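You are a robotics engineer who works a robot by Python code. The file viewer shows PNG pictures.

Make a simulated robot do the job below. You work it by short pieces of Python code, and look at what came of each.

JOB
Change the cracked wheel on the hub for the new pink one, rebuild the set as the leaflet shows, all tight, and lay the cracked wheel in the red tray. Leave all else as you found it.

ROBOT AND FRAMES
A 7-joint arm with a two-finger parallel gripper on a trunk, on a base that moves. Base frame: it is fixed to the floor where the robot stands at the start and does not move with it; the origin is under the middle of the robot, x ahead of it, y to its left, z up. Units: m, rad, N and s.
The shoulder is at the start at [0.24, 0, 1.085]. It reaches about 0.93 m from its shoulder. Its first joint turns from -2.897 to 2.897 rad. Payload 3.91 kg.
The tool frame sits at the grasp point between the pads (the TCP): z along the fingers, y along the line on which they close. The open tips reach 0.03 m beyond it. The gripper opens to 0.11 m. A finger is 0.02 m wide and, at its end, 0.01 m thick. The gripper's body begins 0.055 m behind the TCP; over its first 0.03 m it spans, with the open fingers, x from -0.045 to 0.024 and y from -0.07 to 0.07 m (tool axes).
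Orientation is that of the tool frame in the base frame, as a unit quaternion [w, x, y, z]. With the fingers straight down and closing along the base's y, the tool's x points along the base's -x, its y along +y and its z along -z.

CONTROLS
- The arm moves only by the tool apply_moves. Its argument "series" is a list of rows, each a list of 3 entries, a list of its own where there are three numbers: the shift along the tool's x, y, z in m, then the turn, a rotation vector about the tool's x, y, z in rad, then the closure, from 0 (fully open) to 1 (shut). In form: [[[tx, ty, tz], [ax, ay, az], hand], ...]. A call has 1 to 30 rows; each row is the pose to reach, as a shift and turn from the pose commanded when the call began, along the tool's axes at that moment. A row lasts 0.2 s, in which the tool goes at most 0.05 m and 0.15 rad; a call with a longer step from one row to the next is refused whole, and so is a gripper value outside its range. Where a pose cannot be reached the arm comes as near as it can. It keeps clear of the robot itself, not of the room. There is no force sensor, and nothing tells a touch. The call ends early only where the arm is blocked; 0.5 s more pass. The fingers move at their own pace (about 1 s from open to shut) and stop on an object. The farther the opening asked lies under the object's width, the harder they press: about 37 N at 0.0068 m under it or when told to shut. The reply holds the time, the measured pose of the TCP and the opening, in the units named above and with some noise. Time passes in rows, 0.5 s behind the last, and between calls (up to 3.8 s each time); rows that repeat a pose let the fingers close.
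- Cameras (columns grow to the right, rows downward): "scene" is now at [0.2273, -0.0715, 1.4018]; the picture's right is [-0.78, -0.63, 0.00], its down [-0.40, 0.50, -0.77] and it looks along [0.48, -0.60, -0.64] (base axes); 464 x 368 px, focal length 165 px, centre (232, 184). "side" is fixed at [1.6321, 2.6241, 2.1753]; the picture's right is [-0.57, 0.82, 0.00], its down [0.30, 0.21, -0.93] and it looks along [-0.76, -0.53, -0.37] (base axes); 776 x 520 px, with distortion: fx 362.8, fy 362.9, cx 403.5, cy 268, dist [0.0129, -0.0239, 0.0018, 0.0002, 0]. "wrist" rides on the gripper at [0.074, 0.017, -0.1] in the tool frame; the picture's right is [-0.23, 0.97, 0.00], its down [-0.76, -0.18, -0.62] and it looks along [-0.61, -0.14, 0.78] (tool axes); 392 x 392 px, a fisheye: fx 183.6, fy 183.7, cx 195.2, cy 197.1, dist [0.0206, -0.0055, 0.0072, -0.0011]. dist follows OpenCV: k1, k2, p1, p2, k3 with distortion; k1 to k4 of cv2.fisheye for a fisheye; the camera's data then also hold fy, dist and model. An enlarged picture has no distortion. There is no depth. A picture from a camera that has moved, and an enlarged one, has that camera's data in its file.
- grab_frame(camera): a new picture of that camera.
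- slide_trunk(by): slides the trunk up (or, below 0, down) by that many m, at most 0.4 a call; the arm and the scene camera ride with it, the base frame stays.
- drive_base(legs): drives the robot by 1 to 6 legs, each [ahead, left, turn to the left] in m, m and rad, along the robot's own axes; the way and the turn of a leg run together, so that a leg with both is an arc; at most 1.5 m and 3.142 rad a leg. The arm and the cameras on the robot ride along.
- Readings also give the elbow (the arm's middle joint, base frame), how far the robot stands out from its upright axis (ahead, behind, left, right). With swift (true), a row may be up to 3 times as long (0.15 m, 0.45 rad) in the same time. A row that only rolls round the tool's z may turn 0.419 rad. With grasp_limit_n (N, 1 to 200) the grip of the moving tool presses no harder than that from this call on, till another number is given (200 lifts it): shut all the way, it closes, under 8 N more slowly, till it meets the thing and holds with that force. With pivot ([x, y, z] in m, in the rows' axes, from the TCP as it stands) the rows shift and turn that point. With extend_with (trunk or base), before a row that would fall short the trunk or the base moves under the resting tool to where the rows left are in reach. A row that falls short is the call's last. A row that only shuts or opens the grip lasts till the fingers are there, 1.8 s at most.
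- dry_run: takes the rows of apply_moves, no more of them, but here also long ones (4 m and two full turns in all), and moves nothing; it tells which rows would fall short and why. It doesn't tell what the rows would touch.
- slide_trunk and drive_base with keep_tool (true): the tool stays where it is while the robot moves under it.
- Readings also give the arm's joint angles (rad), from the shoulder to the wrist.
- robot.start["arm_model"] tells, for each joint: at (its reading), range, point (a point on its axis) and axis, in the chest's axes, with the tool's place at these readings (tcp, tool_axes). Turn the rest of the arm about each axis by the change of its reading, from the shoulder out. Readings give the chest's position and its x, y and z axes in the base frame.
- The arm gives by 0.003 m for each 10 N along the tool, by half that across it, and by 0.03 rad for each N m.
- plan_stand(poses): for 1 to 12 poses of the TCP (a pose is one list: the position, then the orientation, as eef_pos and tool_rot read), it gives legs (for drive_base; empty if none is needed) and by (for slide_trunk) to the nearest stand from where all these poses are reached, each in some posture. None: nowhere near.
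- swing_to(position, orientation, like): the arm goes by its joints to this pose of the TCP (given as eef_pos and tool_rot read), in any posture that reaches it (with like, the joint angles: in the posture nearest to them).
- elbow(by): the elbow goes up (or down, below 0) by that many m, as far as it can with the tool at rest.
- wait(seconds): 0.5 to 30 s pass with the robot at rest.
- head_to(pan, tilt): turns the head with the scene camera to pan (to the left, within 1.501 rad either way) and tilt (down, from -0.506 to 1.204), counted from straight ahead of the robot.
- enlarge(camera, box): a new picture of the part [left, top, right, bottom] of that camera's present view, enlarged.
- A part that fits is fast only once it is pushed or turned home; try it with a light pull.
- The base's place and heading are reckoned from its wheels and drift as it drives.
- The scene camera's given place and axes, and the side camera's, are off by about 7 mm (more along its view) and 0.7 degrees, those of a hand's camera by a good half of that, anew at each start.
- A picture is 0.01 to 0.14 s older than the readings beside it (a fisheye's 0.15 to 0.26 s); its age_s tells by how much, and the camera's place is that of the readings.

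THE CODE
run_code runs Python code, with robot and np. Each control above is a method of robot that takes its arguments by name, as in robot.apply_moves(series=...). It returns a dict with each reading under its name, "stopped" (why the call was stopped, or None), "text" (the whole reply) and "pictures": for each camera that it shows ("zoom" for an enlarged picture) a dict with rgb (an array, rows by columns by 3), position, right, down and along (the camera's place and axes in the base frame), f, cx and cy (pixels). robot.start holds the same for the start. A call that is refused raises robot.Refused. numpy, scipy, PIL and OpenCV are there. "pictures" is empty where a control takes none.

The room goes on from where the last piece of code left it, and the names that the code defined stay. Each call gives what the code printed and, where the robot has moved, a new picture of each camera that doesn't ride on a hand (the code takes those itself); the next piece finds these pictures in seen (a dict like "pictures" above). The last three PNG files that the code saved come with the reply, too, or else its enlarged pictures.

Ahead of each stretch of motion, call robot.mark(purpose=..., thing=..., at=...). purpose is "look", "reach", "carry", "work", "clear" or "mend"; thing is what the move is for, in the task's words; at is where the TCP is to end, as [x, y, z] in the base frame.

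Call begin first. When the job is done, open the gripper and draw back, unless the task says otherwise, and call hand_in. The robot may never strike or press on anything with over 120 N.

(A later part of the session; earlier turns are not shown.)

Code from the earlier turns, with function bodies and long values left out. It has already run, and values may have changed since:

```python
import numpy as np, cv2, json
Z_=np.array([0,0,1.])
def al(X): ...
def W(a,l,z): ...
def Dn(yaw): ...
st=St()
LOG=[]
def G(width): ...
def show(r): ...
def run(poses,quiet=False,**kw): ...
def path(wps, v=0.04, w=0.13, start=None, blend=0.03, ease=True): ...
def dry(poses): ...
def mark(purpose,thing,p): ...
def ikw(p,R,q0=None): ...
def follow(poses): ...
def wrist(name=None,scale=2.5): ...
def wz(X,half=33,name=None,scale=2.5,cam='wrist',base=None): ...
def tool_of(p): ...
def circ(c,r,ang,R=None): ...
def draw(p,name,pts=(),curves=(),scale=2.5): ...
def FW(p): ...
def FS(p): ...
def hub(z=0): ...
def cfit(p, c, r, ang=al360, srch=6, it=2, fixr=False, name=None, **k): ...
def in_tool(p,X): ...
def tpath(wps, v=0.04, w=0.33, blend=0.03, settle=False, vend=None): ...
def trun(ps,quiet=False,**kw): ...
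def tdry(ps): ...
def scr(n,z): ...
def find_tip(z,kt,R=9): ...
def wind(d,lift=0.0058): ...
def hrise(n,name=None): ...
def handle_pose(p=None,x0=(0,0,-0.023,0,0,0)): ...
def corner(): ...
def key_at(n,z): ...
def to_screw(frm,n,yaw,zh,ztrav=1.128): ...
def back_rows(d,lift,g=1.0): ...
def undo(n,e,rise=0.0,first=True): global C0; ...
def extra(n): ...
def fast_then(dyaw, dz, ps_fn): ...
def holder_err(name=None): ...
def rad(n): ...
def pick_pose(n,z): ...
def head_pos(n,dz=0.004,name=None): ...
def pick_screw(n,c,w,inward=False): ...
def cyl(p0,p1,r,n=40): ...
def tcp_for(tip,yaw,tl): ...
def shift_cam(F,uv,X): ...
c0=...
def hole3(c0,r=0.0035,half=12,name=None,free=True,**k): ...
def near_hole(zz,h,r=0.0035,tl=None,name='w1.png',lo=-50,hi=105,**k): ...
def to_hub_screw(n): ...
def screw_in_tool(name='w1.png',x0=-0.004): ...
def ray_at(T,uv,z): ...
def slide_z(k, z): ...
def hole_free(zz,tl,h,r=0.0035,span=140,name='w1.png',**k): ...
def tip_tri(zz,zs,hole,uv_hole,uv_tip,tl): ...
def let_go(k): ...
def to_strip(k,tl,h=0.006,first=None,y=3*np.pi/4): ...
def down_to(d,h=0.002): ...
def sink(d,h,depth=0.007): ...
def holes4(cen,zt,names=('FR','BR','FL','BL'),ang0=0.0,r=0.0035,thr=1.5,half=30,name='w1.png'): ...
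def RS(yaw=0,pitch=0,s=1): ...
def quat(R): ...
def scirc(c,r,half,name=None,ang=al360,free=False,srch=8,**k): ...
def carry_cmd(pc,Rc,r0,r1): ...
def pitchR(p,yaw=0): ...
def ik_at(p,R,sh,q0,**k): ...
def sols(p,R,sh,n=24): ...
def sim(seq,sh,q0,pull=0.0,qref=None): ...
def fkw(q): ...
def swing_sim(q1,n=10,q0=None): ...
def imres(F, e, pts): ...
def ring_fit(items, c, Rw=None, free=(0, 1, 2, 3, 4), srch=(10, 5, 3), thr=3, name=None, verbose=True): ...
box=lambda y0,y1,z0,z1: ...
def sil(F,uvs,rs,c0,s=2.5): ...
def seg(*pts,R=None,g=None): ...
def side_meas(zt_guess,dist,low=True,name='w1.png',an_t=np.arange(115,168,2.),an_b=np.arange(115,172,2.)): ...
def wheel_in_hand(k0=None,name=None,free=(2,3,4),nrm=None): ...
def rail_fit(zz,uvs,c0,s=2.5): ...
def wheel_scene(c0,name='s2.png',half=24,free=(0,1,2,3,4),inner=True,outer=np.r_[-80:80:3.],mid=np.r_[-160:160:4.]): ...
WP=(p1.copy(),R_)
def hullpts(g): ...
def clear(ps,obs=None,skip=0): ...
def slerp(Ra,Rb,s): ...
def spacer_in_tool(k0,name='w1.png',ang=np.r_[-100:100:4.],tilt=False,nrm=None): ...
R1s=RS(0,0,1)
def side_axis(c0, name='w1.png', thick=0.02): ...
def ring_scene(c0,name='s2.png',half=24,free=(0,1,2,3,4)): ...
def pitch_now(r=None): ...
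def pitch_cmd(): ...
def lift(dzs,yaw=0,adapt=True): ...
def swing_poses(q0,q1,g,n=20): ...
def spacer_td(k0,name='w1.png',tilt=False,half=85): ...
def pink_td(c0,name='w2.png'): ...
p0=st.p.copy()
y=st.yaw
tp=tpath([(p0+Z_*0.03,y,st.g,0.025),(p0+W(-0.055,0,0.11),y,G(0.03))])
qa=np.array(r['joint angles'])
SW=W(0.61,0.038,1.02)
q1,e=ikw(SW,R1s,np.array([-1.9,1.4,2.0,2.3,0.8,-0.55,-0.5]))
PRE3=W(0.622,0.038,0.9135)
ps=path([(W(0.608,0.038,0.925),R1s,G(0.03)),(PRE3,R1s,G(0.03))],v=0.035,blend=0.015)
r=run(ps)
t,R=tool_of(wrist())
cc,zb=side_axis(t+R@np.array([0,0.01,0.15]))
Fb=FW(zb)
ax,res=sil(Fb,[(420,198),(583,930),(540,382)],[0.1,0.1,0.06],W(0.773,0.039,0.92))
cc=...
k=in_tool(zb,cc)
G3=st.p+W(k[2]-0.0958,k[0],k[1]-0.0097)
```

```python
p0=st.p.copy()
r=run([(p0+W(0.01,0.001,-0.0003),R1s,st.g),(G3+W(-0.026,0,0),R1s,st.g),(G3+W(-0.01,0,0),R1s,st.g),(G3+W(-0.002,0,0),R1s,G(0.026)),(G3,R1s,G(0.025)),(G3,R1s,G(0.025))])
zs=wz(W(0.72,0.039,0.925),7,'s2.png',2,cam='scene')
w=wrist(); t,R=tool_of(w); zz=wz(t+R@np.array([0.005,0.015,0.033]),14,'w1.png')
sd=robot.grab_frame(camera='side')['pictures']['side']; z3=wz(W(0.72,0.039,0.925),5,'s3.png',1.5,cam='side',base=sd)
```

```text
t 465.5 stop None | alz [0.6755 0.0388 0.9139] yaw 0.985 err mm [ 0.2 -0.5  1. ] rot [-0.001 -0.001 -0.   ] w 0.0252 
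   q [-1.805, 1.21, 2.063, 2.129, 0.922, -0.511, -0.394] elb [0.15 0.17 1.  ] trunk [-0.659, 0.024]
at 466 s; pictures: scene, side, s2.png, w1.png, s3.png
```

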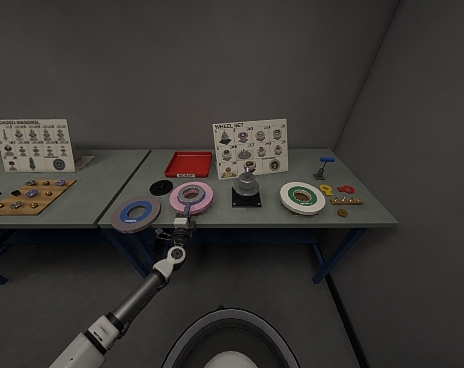

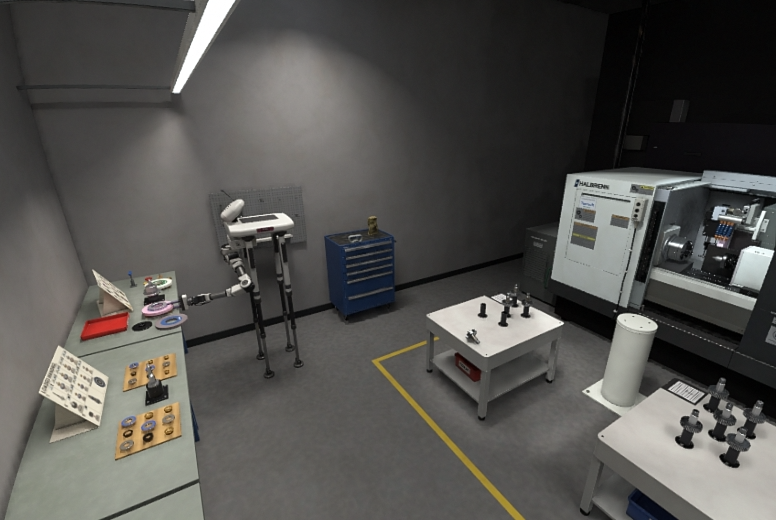

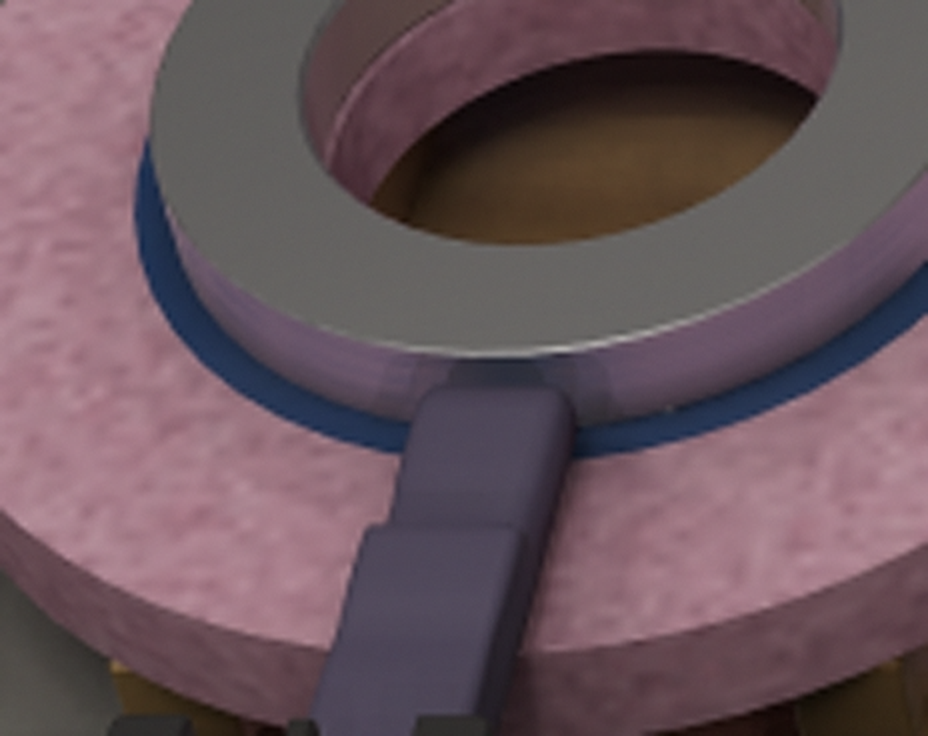

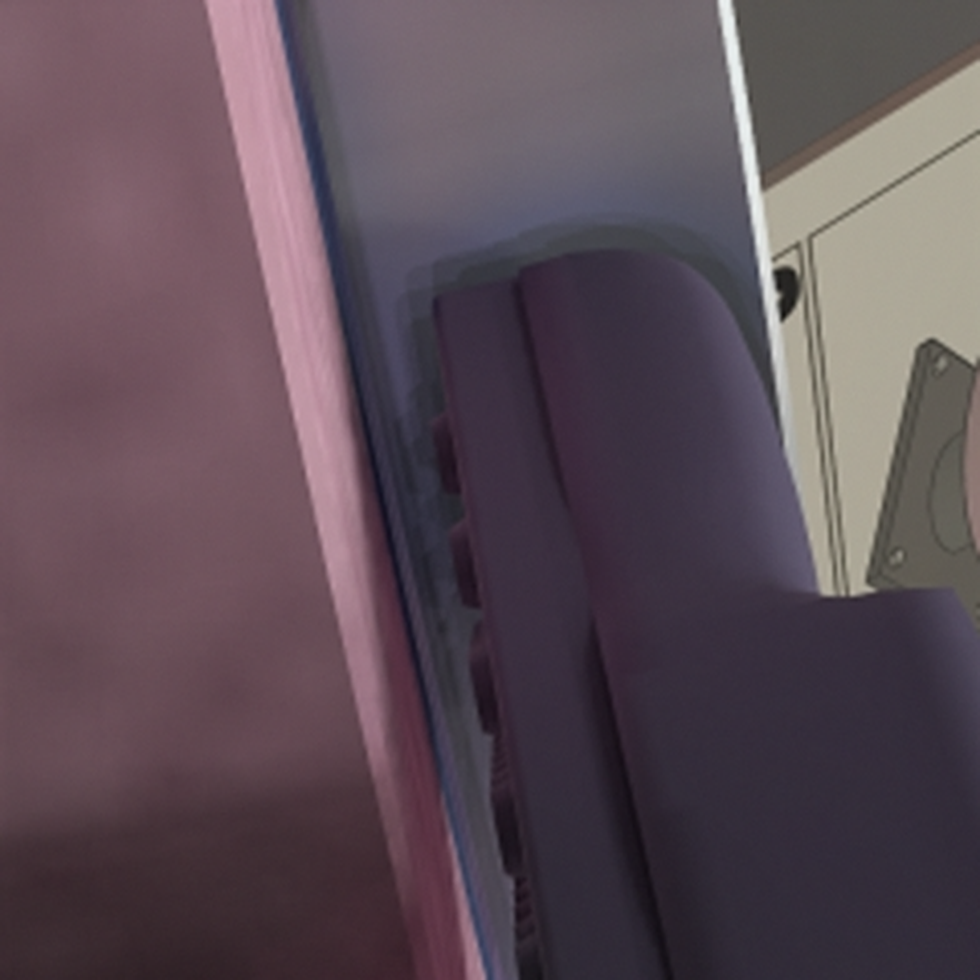

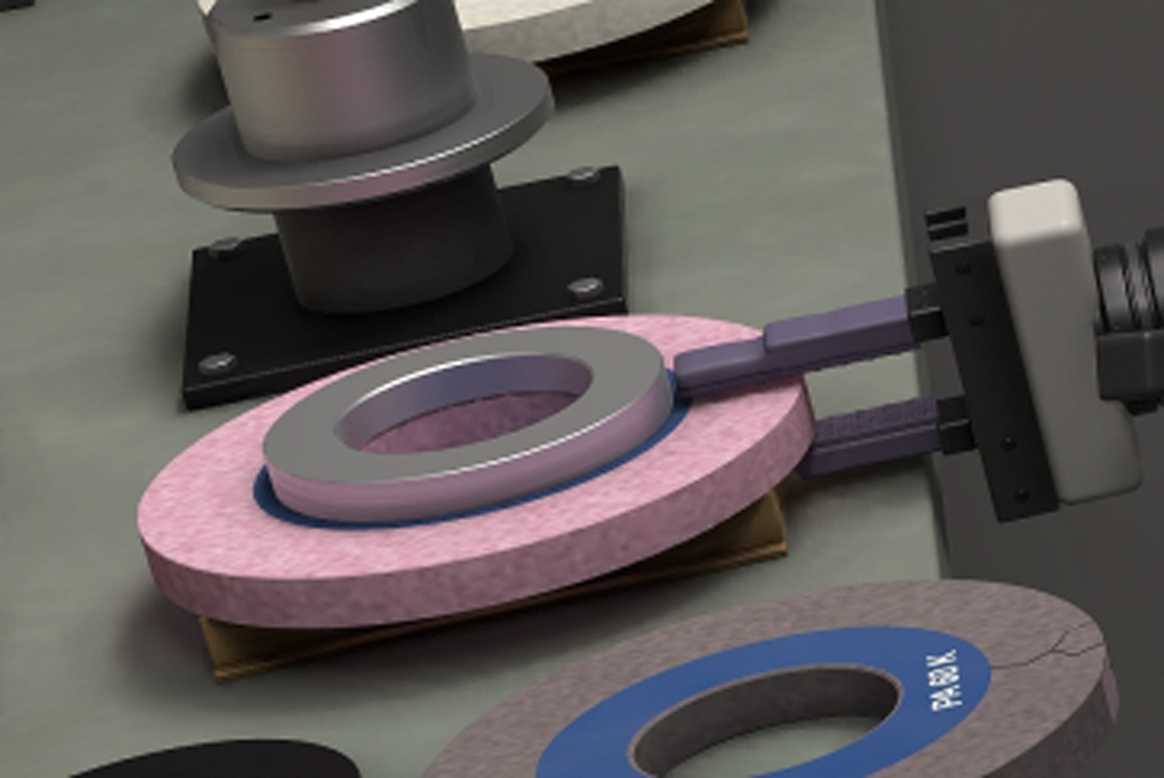

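```python
zs=wz(hub(0.98),20,None,cam='scene'); Fs=FS(zs)
c,Rw=ring_fit([(Fs,0,0.036,np.r_[30:330:5.]),(Fs,-0.003,0.038,np.r_[100:260:5.])],hub(1.0075),free=(0,1),srch=(6,3),name='s1.png')
for z_ in (0.9525,):
    a=cfit(Fs,W(*al(c)[:2],z_),0.06,ang=np.r_[70:290:3.],srch=6,name='s2.png'); print('collar',al(a[0]),a[1:])
HUBS=c.copy()
```

```text
centre [ 0.8003 -0.2222  1.0075] normal (a,l) [0. 0.] res 0.648 [52, 25]
collar [ 0.8003 -0.2219  0.9525] (np.float64(0.06015616151585546), 7.784166638145906e-05, 69)
at 466 s; pictures: s1.png, s2.png
```

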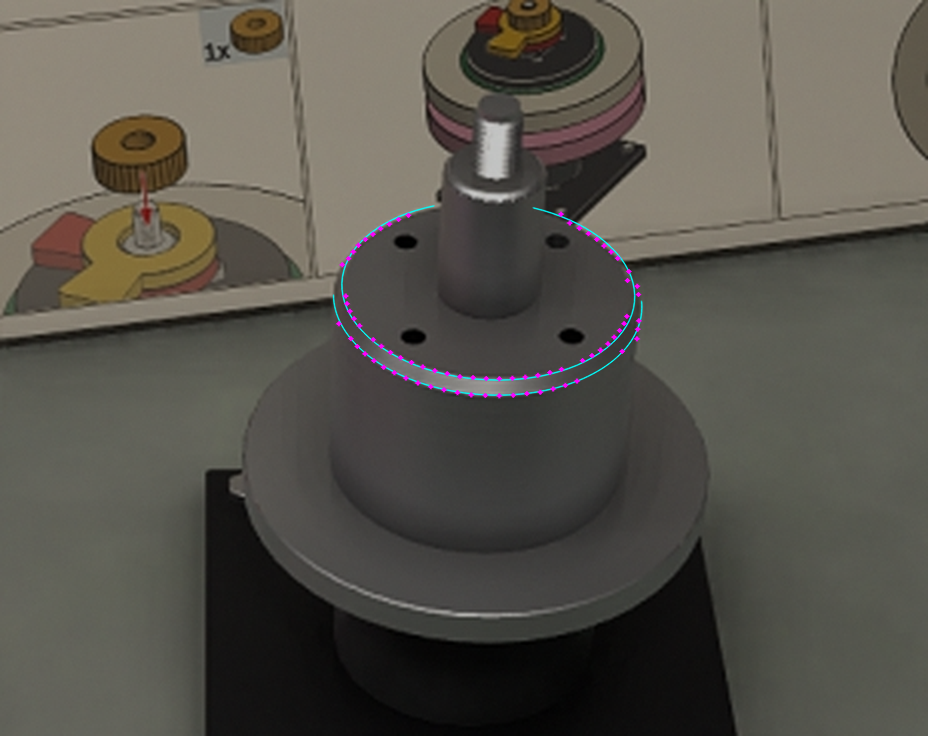

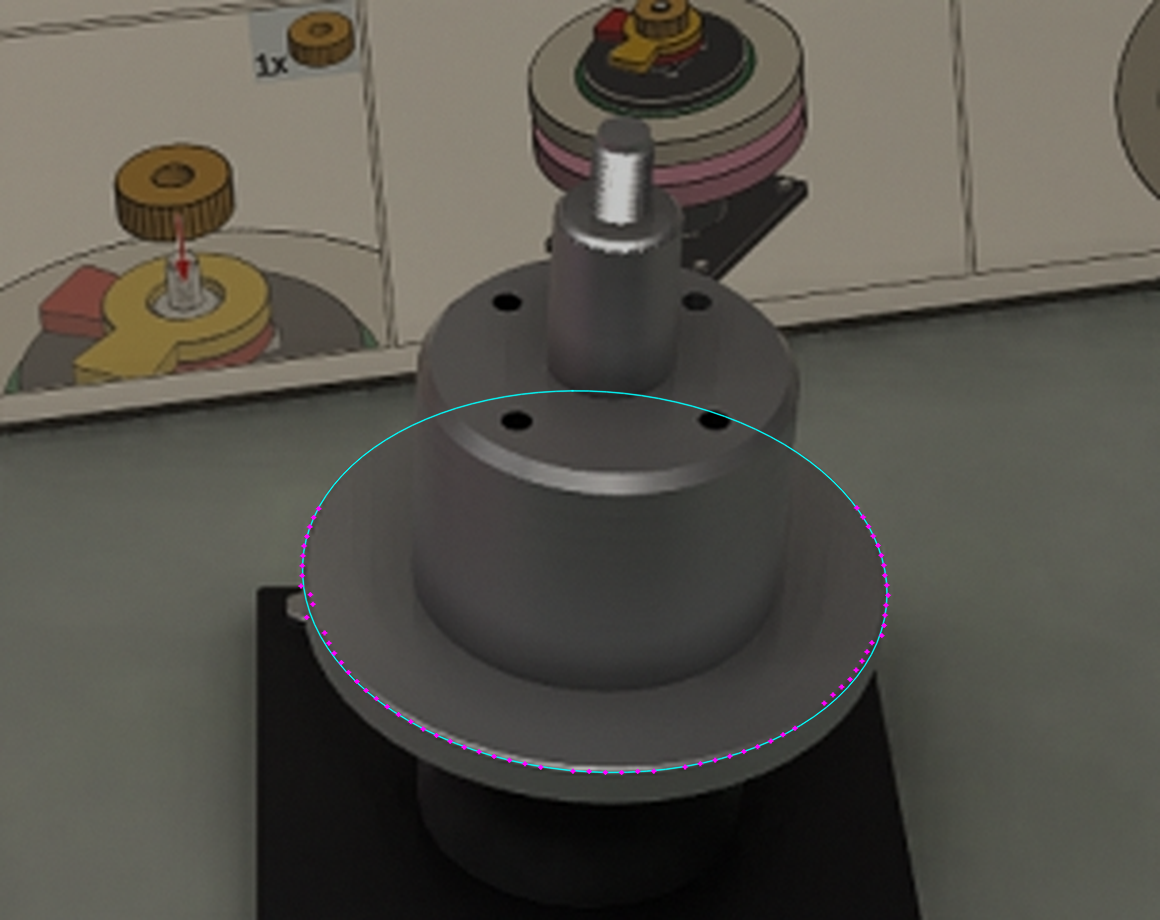

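```python
r=run([(G3,R1s,1.0)],grasp_limit_n=200)
mark('carry','pink wheel and spacer ring',W(0.706,-0.2215,0.966))
r=run([(G3+Z_*0.003,RS(0,-0.016,1),1.0),(G3+Z_*0.008,RS(0,-0.034,1),1.0),(G3+Z_*0.016,RS(0,-0.042,1),1.0),(G3+Z_*0.022,RS(0,-0.042,1),1.0)]); print(pitch_now())
def pink_scene(c0,name='s2.png',half=25,free=(0,1,2,3,4)):
    zs=wz(c0,half,None,cam='scene'); Fs=FS(zs)
    it=[(Fs,0,0.0998,np.r_[-85:85:3.]),(Fs,0,0.066,np.r_[100:160:3.]),(Fs,0,0.066,np.r_[200:260:3.]),(Fs,0,0.0996,np.r_[105:165:3.]),(Fs,0,0.0996,np.r_[195:255:3.])]
    c,Rw=ring_fit(it[:1]+it[3:],c0,free=(0,1),srch=(14,8),verbose=False)
    c,Rw=ring_fit(it,c,free=(0,1,2),srch=(6,4),verbose=False)
    c,Rw=ring_fit(it,c,srch=(4,3,2,2),free=free)
    it2=[(Fs,0,0.0597,np.r_[-80:80:4.]),(Fs,0,0.0597,np.r_[110:250:4.]),(Fs,0,0.0392,np.r_[100:260:5.])]
    c2,_=ring_fit(it2,c+Rw[:,2]*0.016,Rw=Rw,free=(0,1),srch=(5,3,2),verbose=False); print('spacer off centre',np.round(al(c2-c-Rw[:,2]*0.016)*1000,2))
    if name: draw(Fs,name,curves=[circ(c,r_,np.linspace(0,6.29,100),Rw) for r_ in(0.0998,0.066)]+[circ(c2,r_,np.linspace(0,6.29,100),Rw) for r_ in(0.0597,0.0392)],scale=2)
    return c,Rw
c,Rw=pink_scene(W(0.7725,0.039,r['eef_pos'][2]+0.0085))
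```

```text
t 466.3 stop None | alz [0.6755 0.0388 0.9139] yaw 0.983 err mm [ 0.2 -0.5  1. ] rot [-0.001 -0.001 -0.003] w 0.0197 
   q [-1.805, 1.21, 2.063, 2.129, 0.923, -0.511, -0.394] elb [0.15 0.17 1.  ] trunk [-0.659, 0.024]
t 467.9 stop None | alz [0.6753 0.0401 0.9327] yaw 1.513 err mm [-0.1  0.8 -2.2] rot [-0.001  0.014 -0.007] w 0.0197 
   q [-1.815, 1.22, 2.035, 2.155, 0.913, -0.506, -0.394] elb [0.14 0.17 1.01] trunk [-0.659, 0.024]
-0.027854558151838918
centre [0.7704 0.0384 0.9435] normal (a,l) [-0.0219  0.0032] res 0.143 [57, 20, 20, 20, 20]
spacer off centre [-0.06  0.49 -0.  ]
at 468 s; pictures: scene, side, s2.png
```

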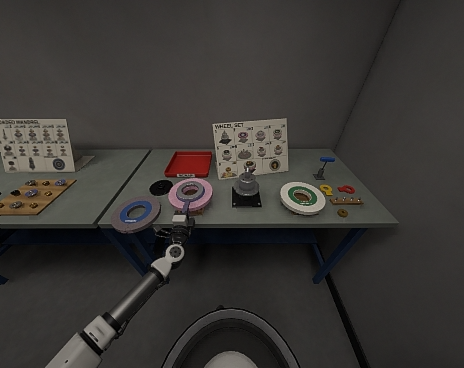

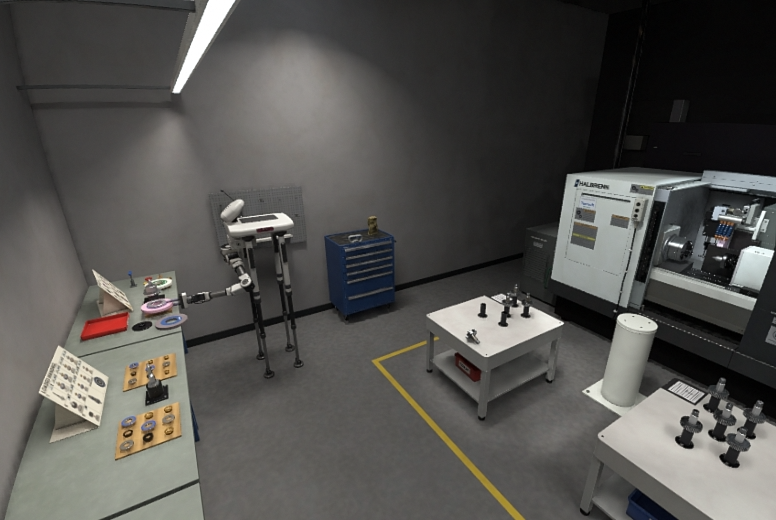

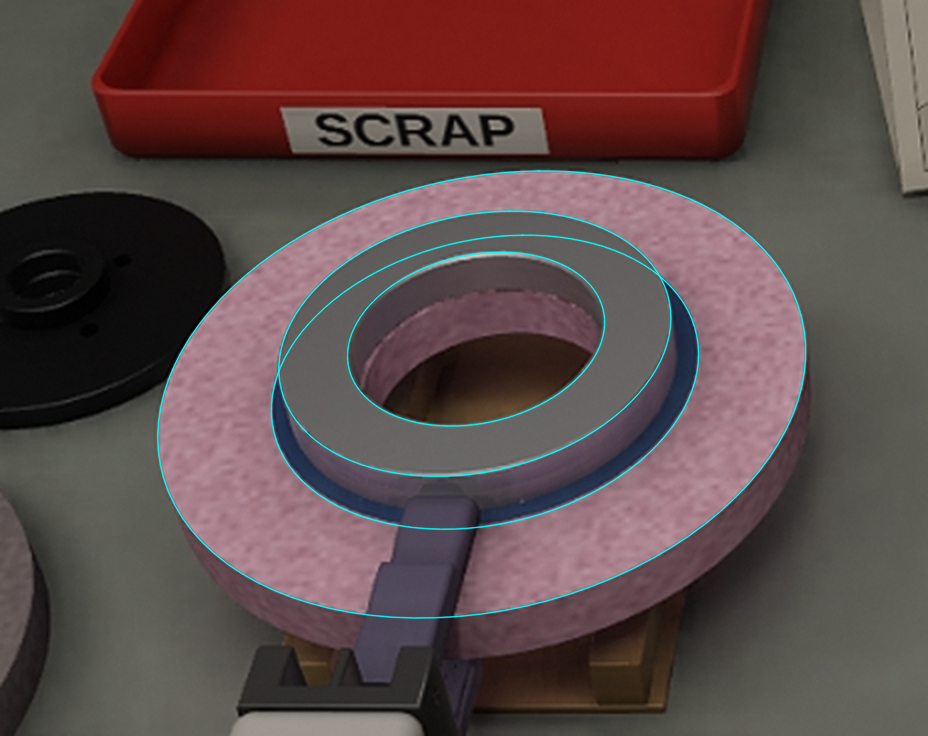

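```python
p0=st.p.copy(); HV=W(0.706,-0.2218,1.028)
ps=[(p0+Z_*0.012,RS(0,-0.025,1),1.0)]
ps+=path([(W(0.68,0.025,1.02),RS(0,-0.008,1),1.0),(W(0.697,-0.055,1.096),RS(0,-0.002,1),1.0),(W(0.706,-0.2218,1.096),RS(0,0,1),1.0),(HV+Z_*0.02,RS(0,0,1),1.0)],start=ps[-1],v=0.03,blend=0.02)
ps+=[(HV+Z_*z_,RS(0,0,1),1.0) for z_ in (0.01,0.003,0.0,0.0)]
print(len(ps)); dry(ps); print(np.array([al(p[0]) for p in ps]).round(3)[4:19])
```

```text
21
every row is in reach
[[ 0.684  0.008  1.036]
 [ 0.688 -0.012  1.055]
 [ 0.692 -0.032  1.074]
 [ 0.696 -0.053  1.091]
 [ 0.698 -0.079  1.096]
 [ 0.7   -0.107  1.096]
 [ 0.701 -0.135  1.096]
 [ 0.703 -0.164  1.096]
 [ 0.704 -0.191  1.096]
 [ 0.706 -0.215  1.092]
 [ 0.706 -0.222  1.071]
 [ 0.706 -0.222  1.055]
 [ 0.706 -0.222  1.048]
 [ 0.706 -0.222  1.038]
 [ 0.706 -0.222  1.031]]
at 468 s; pictures: scene, side
```

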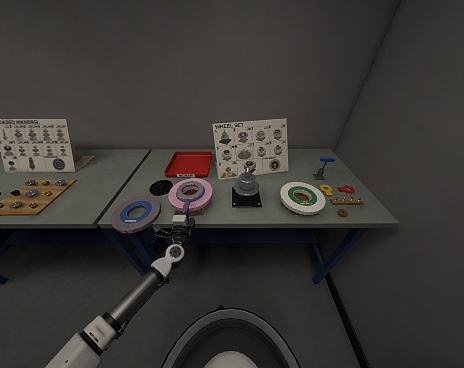

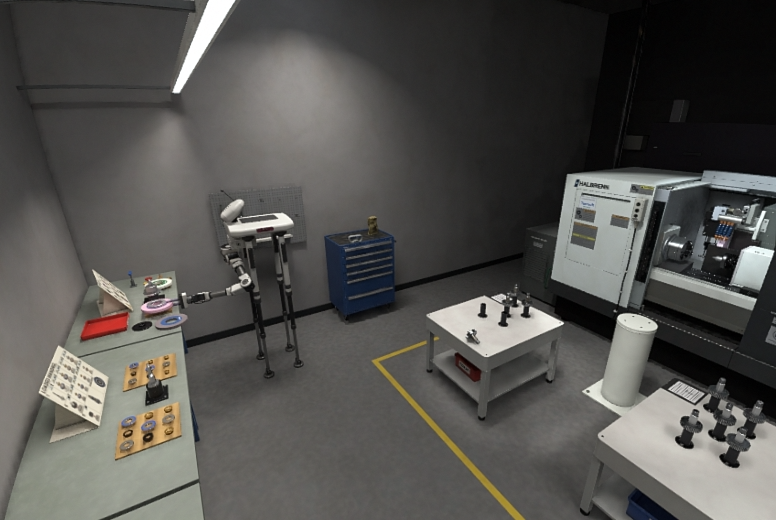

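```python
r=run(ps); print(pitch_now())
c,Rw=pink_scene(W(0.80,-0.222,r['eef_pos'][2]+0.0075))
def hub_scene(name='s3.png'):
    # the collar's front edge and the base plate stay visible under the wheel; the stud's top above it
    zs=wz(hub(1.055),7,None,cam='scene'); Fs=FS(zs)
    if name: draw(Fs,name,curves=[circ(W(0.8003,-0.2221,1.061),0.005,np.linspace(0,6.29,40)),circ(W(0.8003,-0.2221,1.043),0.011,np.linspace(0,6.29,40))],scale=2)
    return zs
zs=hub_scene()
w=wrist(); t,R=tool_of(w); zz=wz(t+R@np.array([0.01,0.0,0.06]),70,'w1.png')
```

```text
t 472.9 stop None | alz [ 0.7059 -0.2219  1.0279] yaw -1.695 err mm [-0.1 -0.1 -0.1] rot [ 0.     0.003 -0.005] w 0.0197 
   q [-0.983, 1.468, 1.951, 2.353, 0.372, -1.429, -0.192] elb [0.42 0.12 1.11] trunk [-0.659, 0.024]
0.003140189010097878
centre [ 0.7978 -0.2231  1.0359] normal (a,l) [0.0039 0.0029] res 0.311 [53, 20, 20, 20, 20]
spacer off centre [ 0.13  0.68 -0.  ]
at 473 s; pictures: scene, side, s2.png, s3.png, w1.png
```

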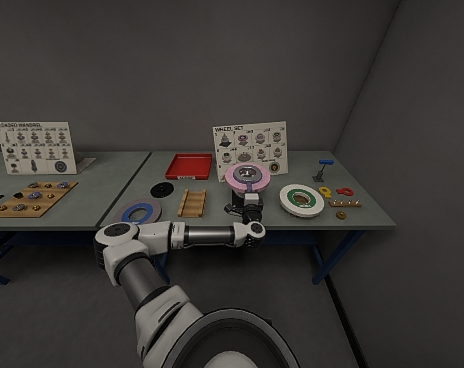

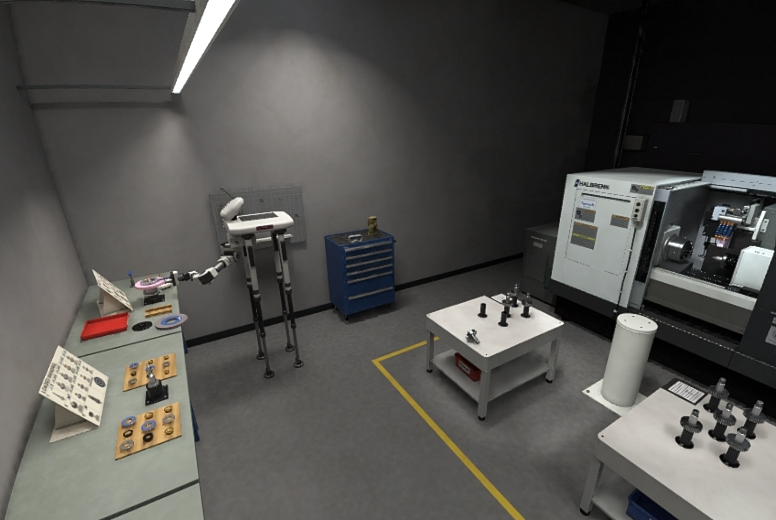

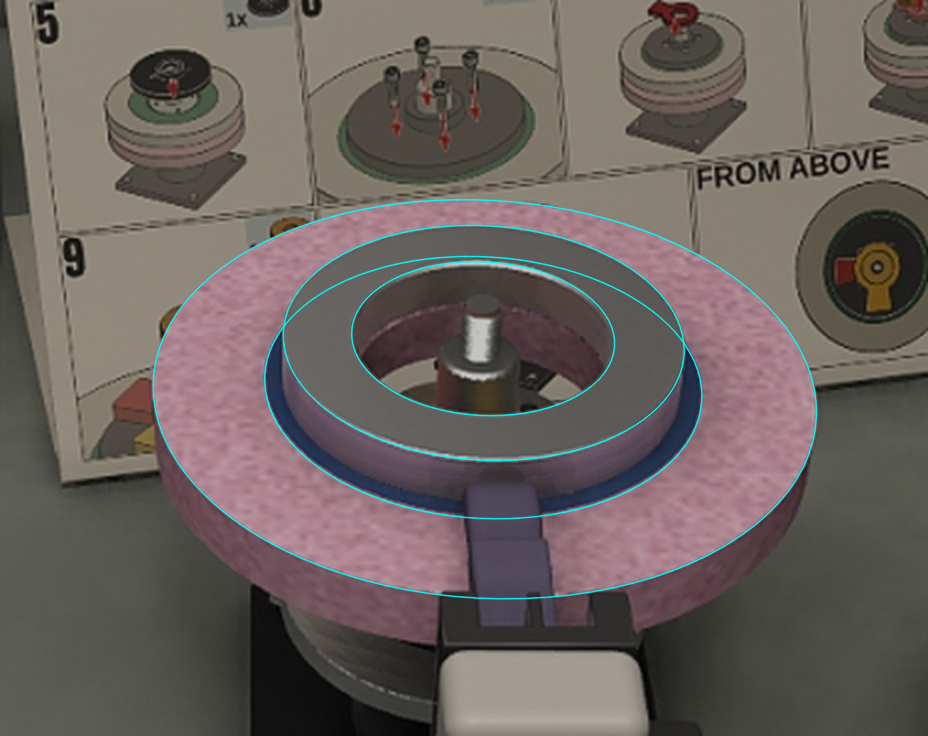

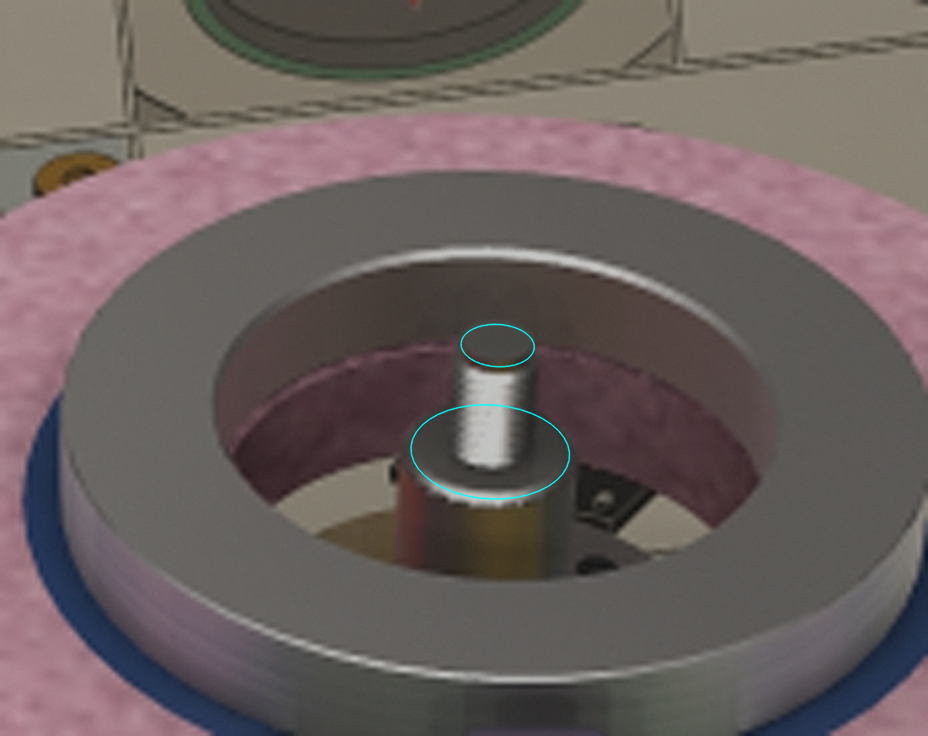

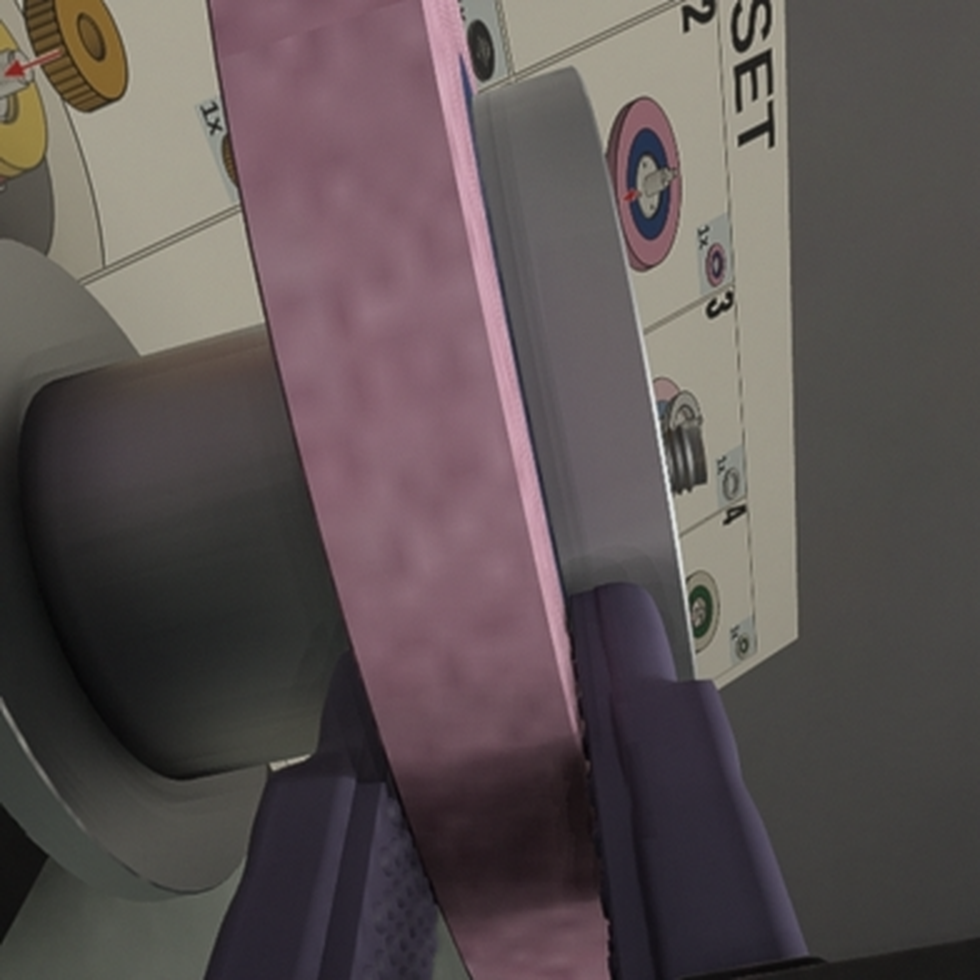

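```python
p0=st.p.copy()+W(0.0017,0.0013,0); Rl=RS(0,-0.003,1)
def at_z(z_): return np.array([p0[0],p0[1],z_])
r=run([(at_z(z_),Rl,1.0) for z_ in (1.025,1.021,1.017,1.012,1.007)])
e=r['eef_pos'][2]-st.p[2]
if e<0.002:
    r=run([(at_z(z_),Rl,1.0) for z_ in (1.003,0.999,0.995,0.990)])
print(pitch_now())
c,Rw=pink_scene(W(0.80,-0.222,r['eef_pos'][2]+0.0075))
```

```text
t 474.4 stop None | alz [ 0.707  -0.2212  1.0064] yaw -2.157 err mm [-0.7 -0.7 -0.6] rot [ 0.002  0.007 -0.   ] w 0.0197 
   q [-0.977, 1.435, 1.997, 2.32, 0.428, -1.422, -0.211] elb [0.42 0.12 1.1 ] trunk [-0.675, 0.007]
t 475.4 stop None | alz [ 0.7074 -0.2204  0.9903] yaw -2.157 err mm [-0.3  0.1  0.3] rot [ 0.001  0.004 -0.   ] w 0.0197 
   q [-0.976, 1.408, 2.033, 2.295, 0.473, -1.419, -0.229] elb [0.42 0.12 1.08] trunk [-0.675, 0.007]
0.0011780778377690059
centre [ 0.7996 -0.2221  0.9987] normal (a,l) [0.0021 0.0029] res 0.223 [52, 20, 20, 20, 20]
spacer off centre [ 0.1   0.64 -0.  ]
at 475 s; pictures: scene, side, s2.png
```

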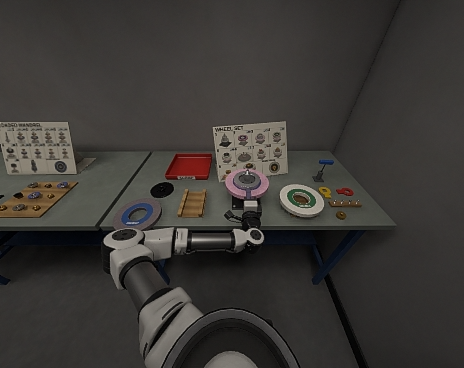

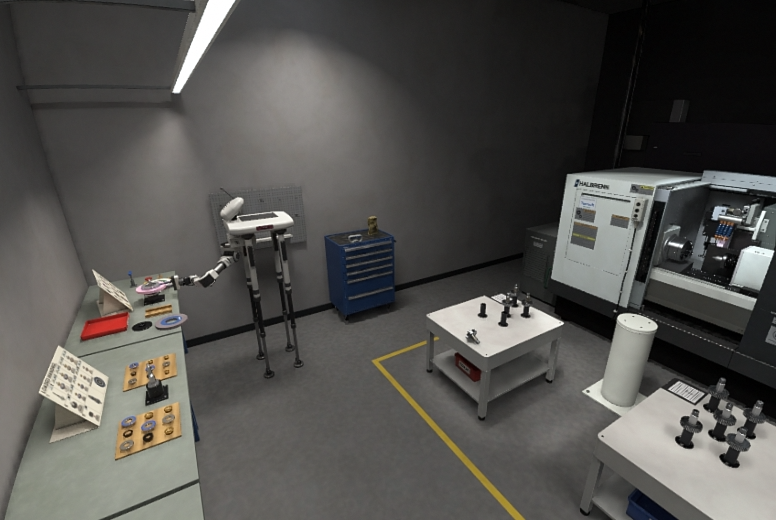

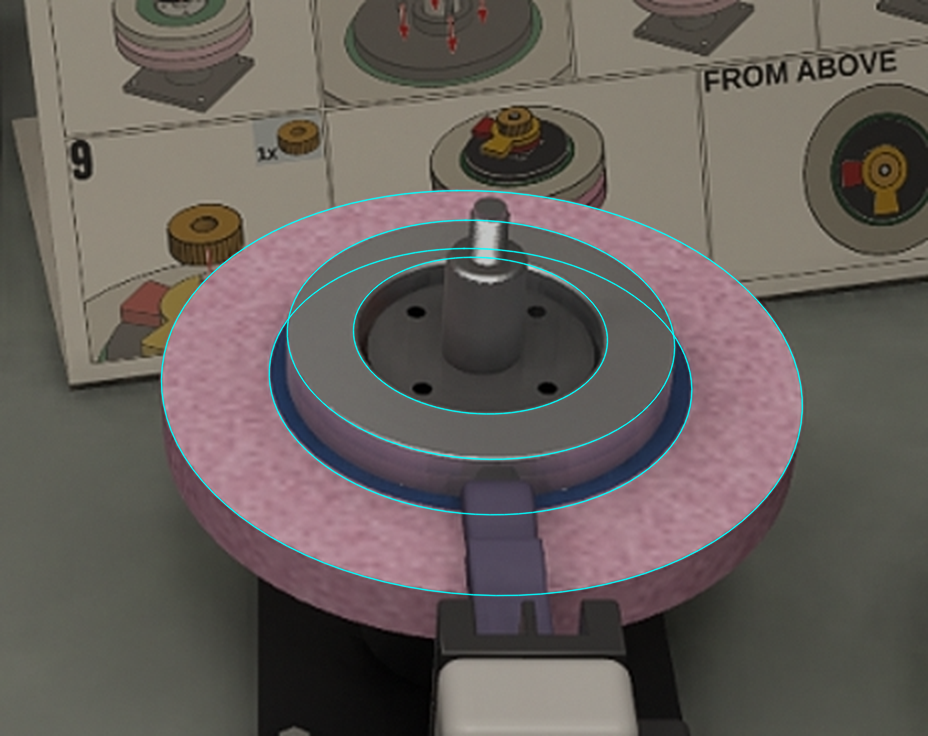

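```python
r=run([(at_z(z_),Rl,1.0) for z_ in (0.984,0.977,0.971,0.967,0.965,0.964)])
c,Rw=pink_scene(W(0.80,-0.222,0.9735),name=None)
if c[2]<0.9752:
    mark('clear','pink wheel',st.p+W(-0.055,0,0))
    r=run([(st.p.copy(),Rl,G(0.03))])
    c,Rw=pink_scene(W(0.80,-0.222,0.9735))
w=wrist(); t,R=tool_of(w); zz=wz(t+R@np.array([0.02,0.0,0.05]),70,'w1.png')
```

```text
t 476.8 stop None | alz [ 0.7064 -0.2209  0.9653] yaw 2.233 err mm [-1.3 -0.4  1.3] rot [ 0.003 -0.001 -0.002] w 0.0197 
   q [-0.963, 1.381, 2.098, 2.251, 0.543, -1.419, -0.271] elb [0.42 0.11 1.08] trunk [-0.675, 0.007]
centre [ 0.7989 -0.2218  0.974 ] normal (a,l) [-0.0022  0.0015] res 0.248 [52, 20, 20, 20, 20]
spacer off centre [ 0.28  0.34 -0.  ]
t 478.5 stop None | alz [ 0.7077 -0.2191  0.9639] yaw 2.233 err mm [-0.   1.4 -0.1] rot [ 0.003 -0.001 -0.002] w 0.0299 
   q [-0.963, 1.375, 2.1, 2.244, 0.545, -1.414, -0.271] elb [0.42 0.11 1.07] trunk [-0.675, 0.007]
centre [ 0.7991 -0.2218  0.9738] normal (a,l) [-0.0028  0.0007] res 0.245 [53, 20, 20, 20, 20]
spacer off centre [0.14 0.34 0.  ]
at 479 s; pictures: scene, side, s2.png, w1.png
```

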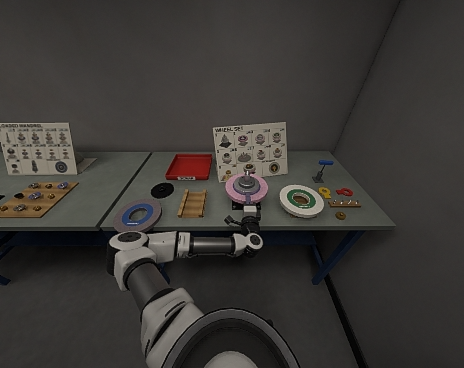

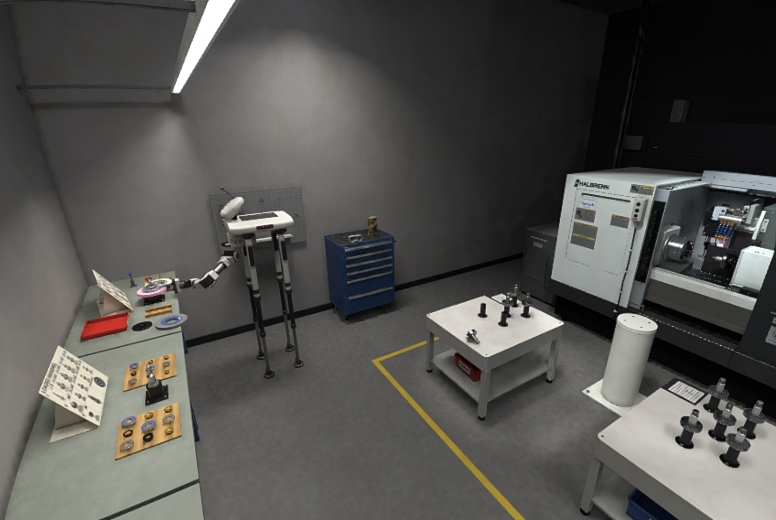

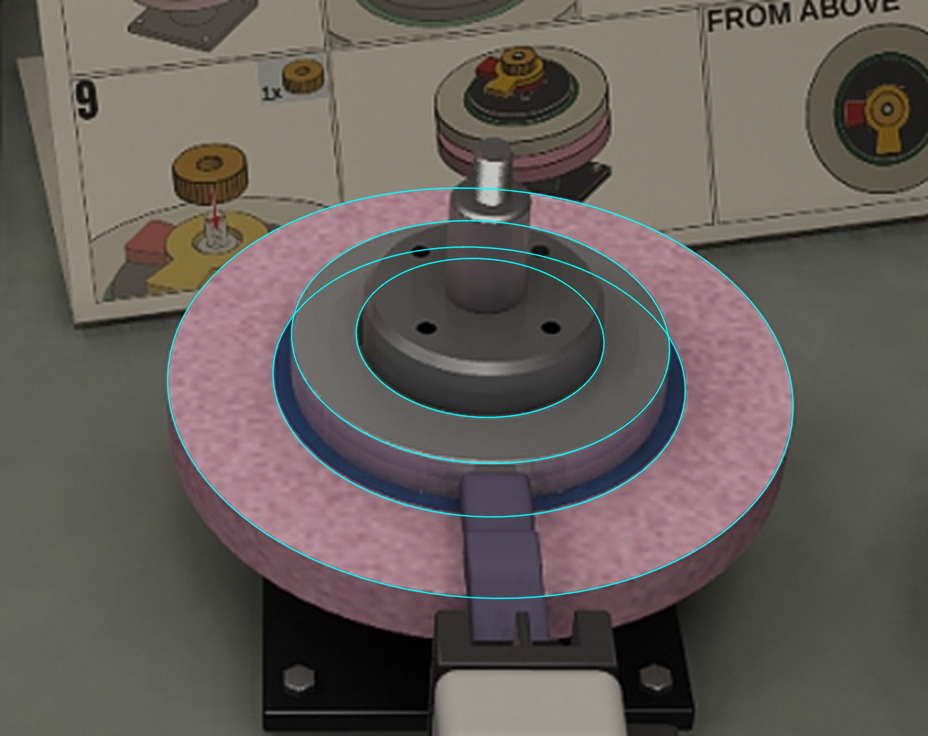

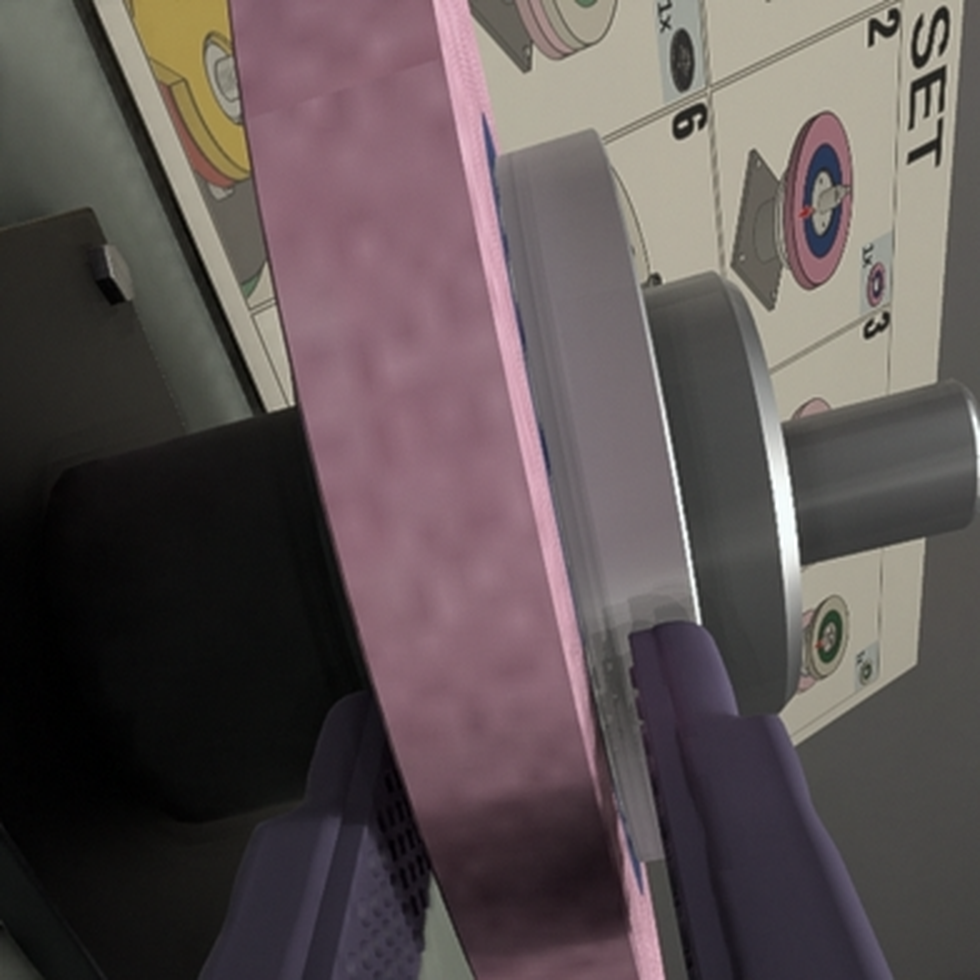

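```python
OBS={'white':(0.769,-0.483,0.1,0.902,0.924),'hubwheel':(0.802,-0.2212,0.1,0.954,0.975),'plate':(0.80,-0.2222,0.1,0.877,0.89)}
p0=st.p.copy(); g=G(0.028); PRE4=W(0.625,-0.4827,0.9142)
ps=[(p0+W(-0.012,0,0),R1s,st.g),(p0+W(-0.035,0,0),R1s,st.g)]
ps+=path([(p0+W(-0.056,-0.004,0),R1s,g),(W(0.618,-0.36,0.93),R1s,g),(W(0.615,-0.475,0.9145),R1s,g),(PRE4,R1s,g)],start=ps[-1],blend=0.02); ps.append(ps[-1]); clear(ps,skip=3); dry(ps)
mark('reach','white wheel',WP[0])
r=run(ps)
t,R=tool_of(wrist()); cc,zb=side_axis(t+R@np.array([0,0.0095,0.144]))
```

```text
{'white': (0.013, 12), 'hubwheel': (0.028, 3), 'plate': (0.05, 3), 'bench': (0.013, 10)}
every row is in reach
t 481.3 stop None | alz [ 0.6256 -0.4816  0.9147] yaw -2.940 err mm [0.6 1.1 0.5] rot [0.002 0.    0.005] w 0.0279 
   q [-0.253, 0.853, 1.808, 1.923, 0.757, -1.747, 0.065] elb [ 0.46 -0.13  0.92] trunk [-0.675, 0.007]
centre [ 0.7709 -0.4815  0.9241] normal (a,l) [0. 0.] res 0.374 [32, 31]
in tool [-0.      0.0087  0.144 ]
at 481 s; pictures: scene, side, w1.png
```

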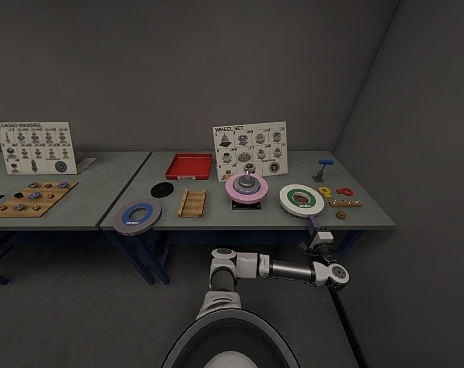

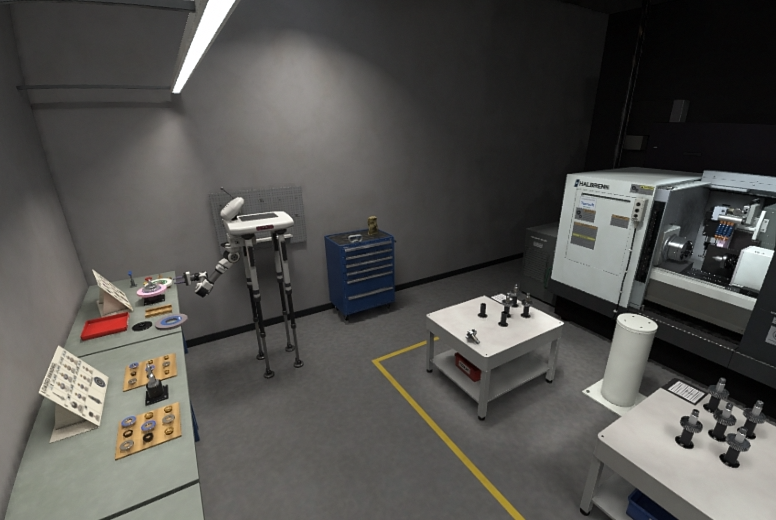

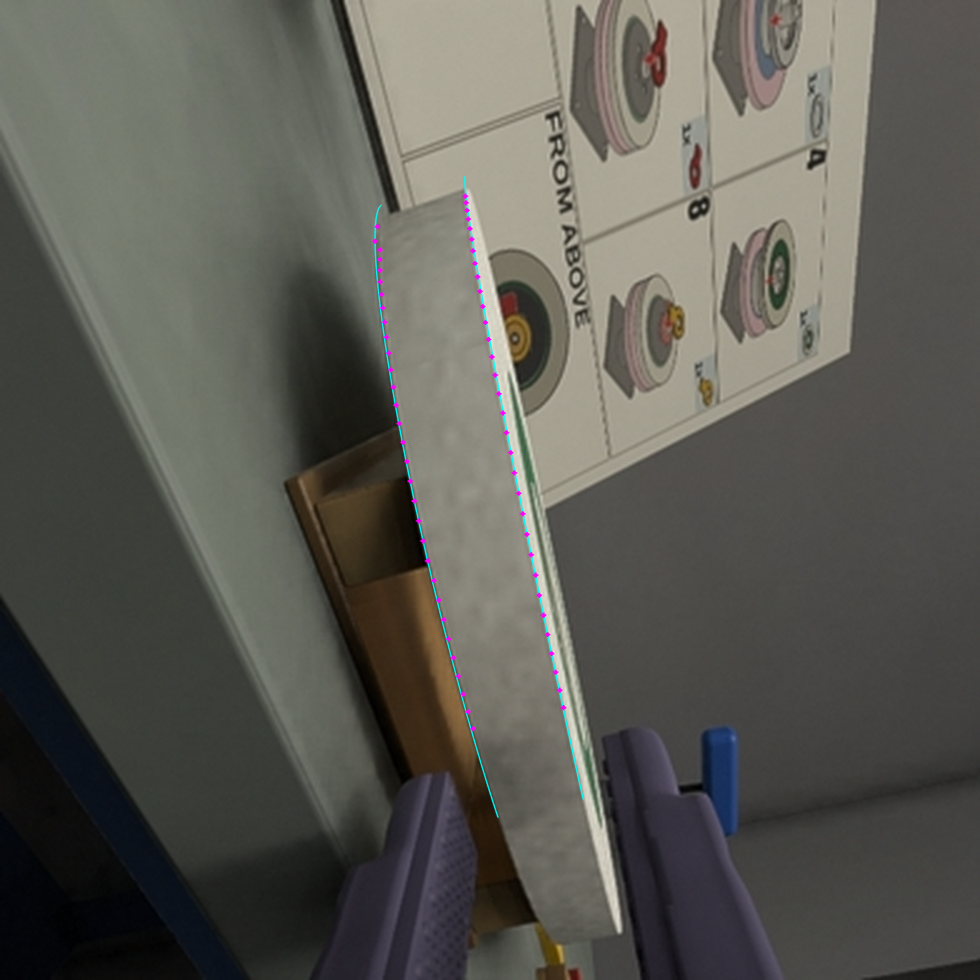

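```python
import inspect
print(st.p, al(st.p), st.g)
print(PRE4, WP)
```

```text
[ 0.3884 -0.6876  0.9142] [ 0.625  -0.4827  0.9142] 0.7454545454545454
[ 0.3884 -0.6876  0.9142] (array([ 0.4345, -0.7068,  0.9137]), array([[ 0.3885, -0.0028,  0.9214],
       [ 0.9214,  0.0012, -0.3885],
       [ 0.    ,  1.    ,  0.003 ]]))
at 481 s; pictures: none, as the robot has not moved
```

```python
w=wrist('w.png',2.5)
show(st.last)
print(al(c0) if 'c0' in dir() else None, al(cc) if 'cc' in dir() and np.size(cc)==3 else cc)
for p_,R_,r_ in LOG[-30:]:
    print(np.round(al(p_),4), 'pitch %.3f'%(-np.arcsin(R_[2,2])), r_['time'], r_['gripper_width'])
```

```text
t 481.3 stop None | alz [ 0.6256 -0.4816  0.9147] yaw -2.940 err mm [0.6 1.1 0.5] rot [0.002 0.    0.005] w 0.0279 
   q [-0.253, 0.853, 1.808, 1.923, 0.757, -1.747, 0.065] elb [ 0.46 -0.13  0.92] trunk [-0.675, 0.007]
[ 0.7593 -0.7591  0.894 ] [ 0.7709 -0.4815  0.9241]
[ 0.652  -0.2221  0.9649] pitch -0.000 421.0 0.03
[ 0.713  -0.2206  0.9659] pitch -0.000 422.9 0.0201
[ 0.713  -0.2206  0.9749] pitch -0.036 424.0 0.0201
[ 0.7095 -0.2206  0.9749] pitch -0.036 424.6 0.0201
[ 0.7098 -0.2206  0.9694] pitch -0.056 425.4 0.0201
[ 0.7098 -0.2206  0.9754] pitch -0.054 426.4 0.0201
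[ 0.7098 -0.2206  0.9944] pitch -0.049 427.6 0.0201
[ 0.7098 -0.2206  1.0174] pitch -0.039 429.6 0.0201
[0.6025 0.275  0.902 ] pitch -0.002 438.5 0.0198
[0.5985 0.275  0.8905] pitch -0.002 440.5 0.0198
[0.5985 0.275  0.8905] pitch -0.002 442.3 0.0321
[0.5685 0.275  1.0205] pitch -0.002 444.3 0.0341
[0.643 0.275 0.965] pitch 1.571 448.9 0.0341
[0.6399 0.2733 0.9303] pitch 1.571 450.8 0.0223
[0.6399 0.2733 0.9503] pitch 1.571 452.1 0.0222
[0.7192 0.0369 0.961 ] pitch 1.571 454.9 0.0222
[0.7191 0.039  0.956 ] pitch 1.571 455.6 0.0222
[0.7186 0.0396 0.9544] pitch 1.571 456.3 0.0222
[0.7186 0.0396 0.9544] pitch 1.571 457.1 0.0342
[0.6636 0.0396 1.0644] pitch 1.571 458.8 0.0303
[0.622  0.038  0.9135] pitch -0.000 464.1 0.0303
[0.6753 0.0393 0.9129] pitch -0.000 465.5 0.0252
[0.6753 0.0393 0.9129] pitch -0.000 466.3 0.0197
[0.6753 0.0393 0.9349] pitch -0.042 467.9 0.0197
[ 0.706  -0.2218  1.028 ] pitch -0.000 472.9 0.0197
[ 0.7077 -0.2205  1.007 ] pitch -0.003 474.4 0.0197
[ 0.7077 -0.2205  0.99  ] pitch -0.003 475.4 0.0197
[ 0.7077 -0.2205  0.964 ] pitch -0.003 476.8 0.0197
[ 0.7077 -0.2205  0.964 ] pitch -0.003 478.5 0.0299
[ 0.625  -0.4827  0.9142] pitch -0.000 481.3 0.0279
at 481 s; pictures: w.png
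```

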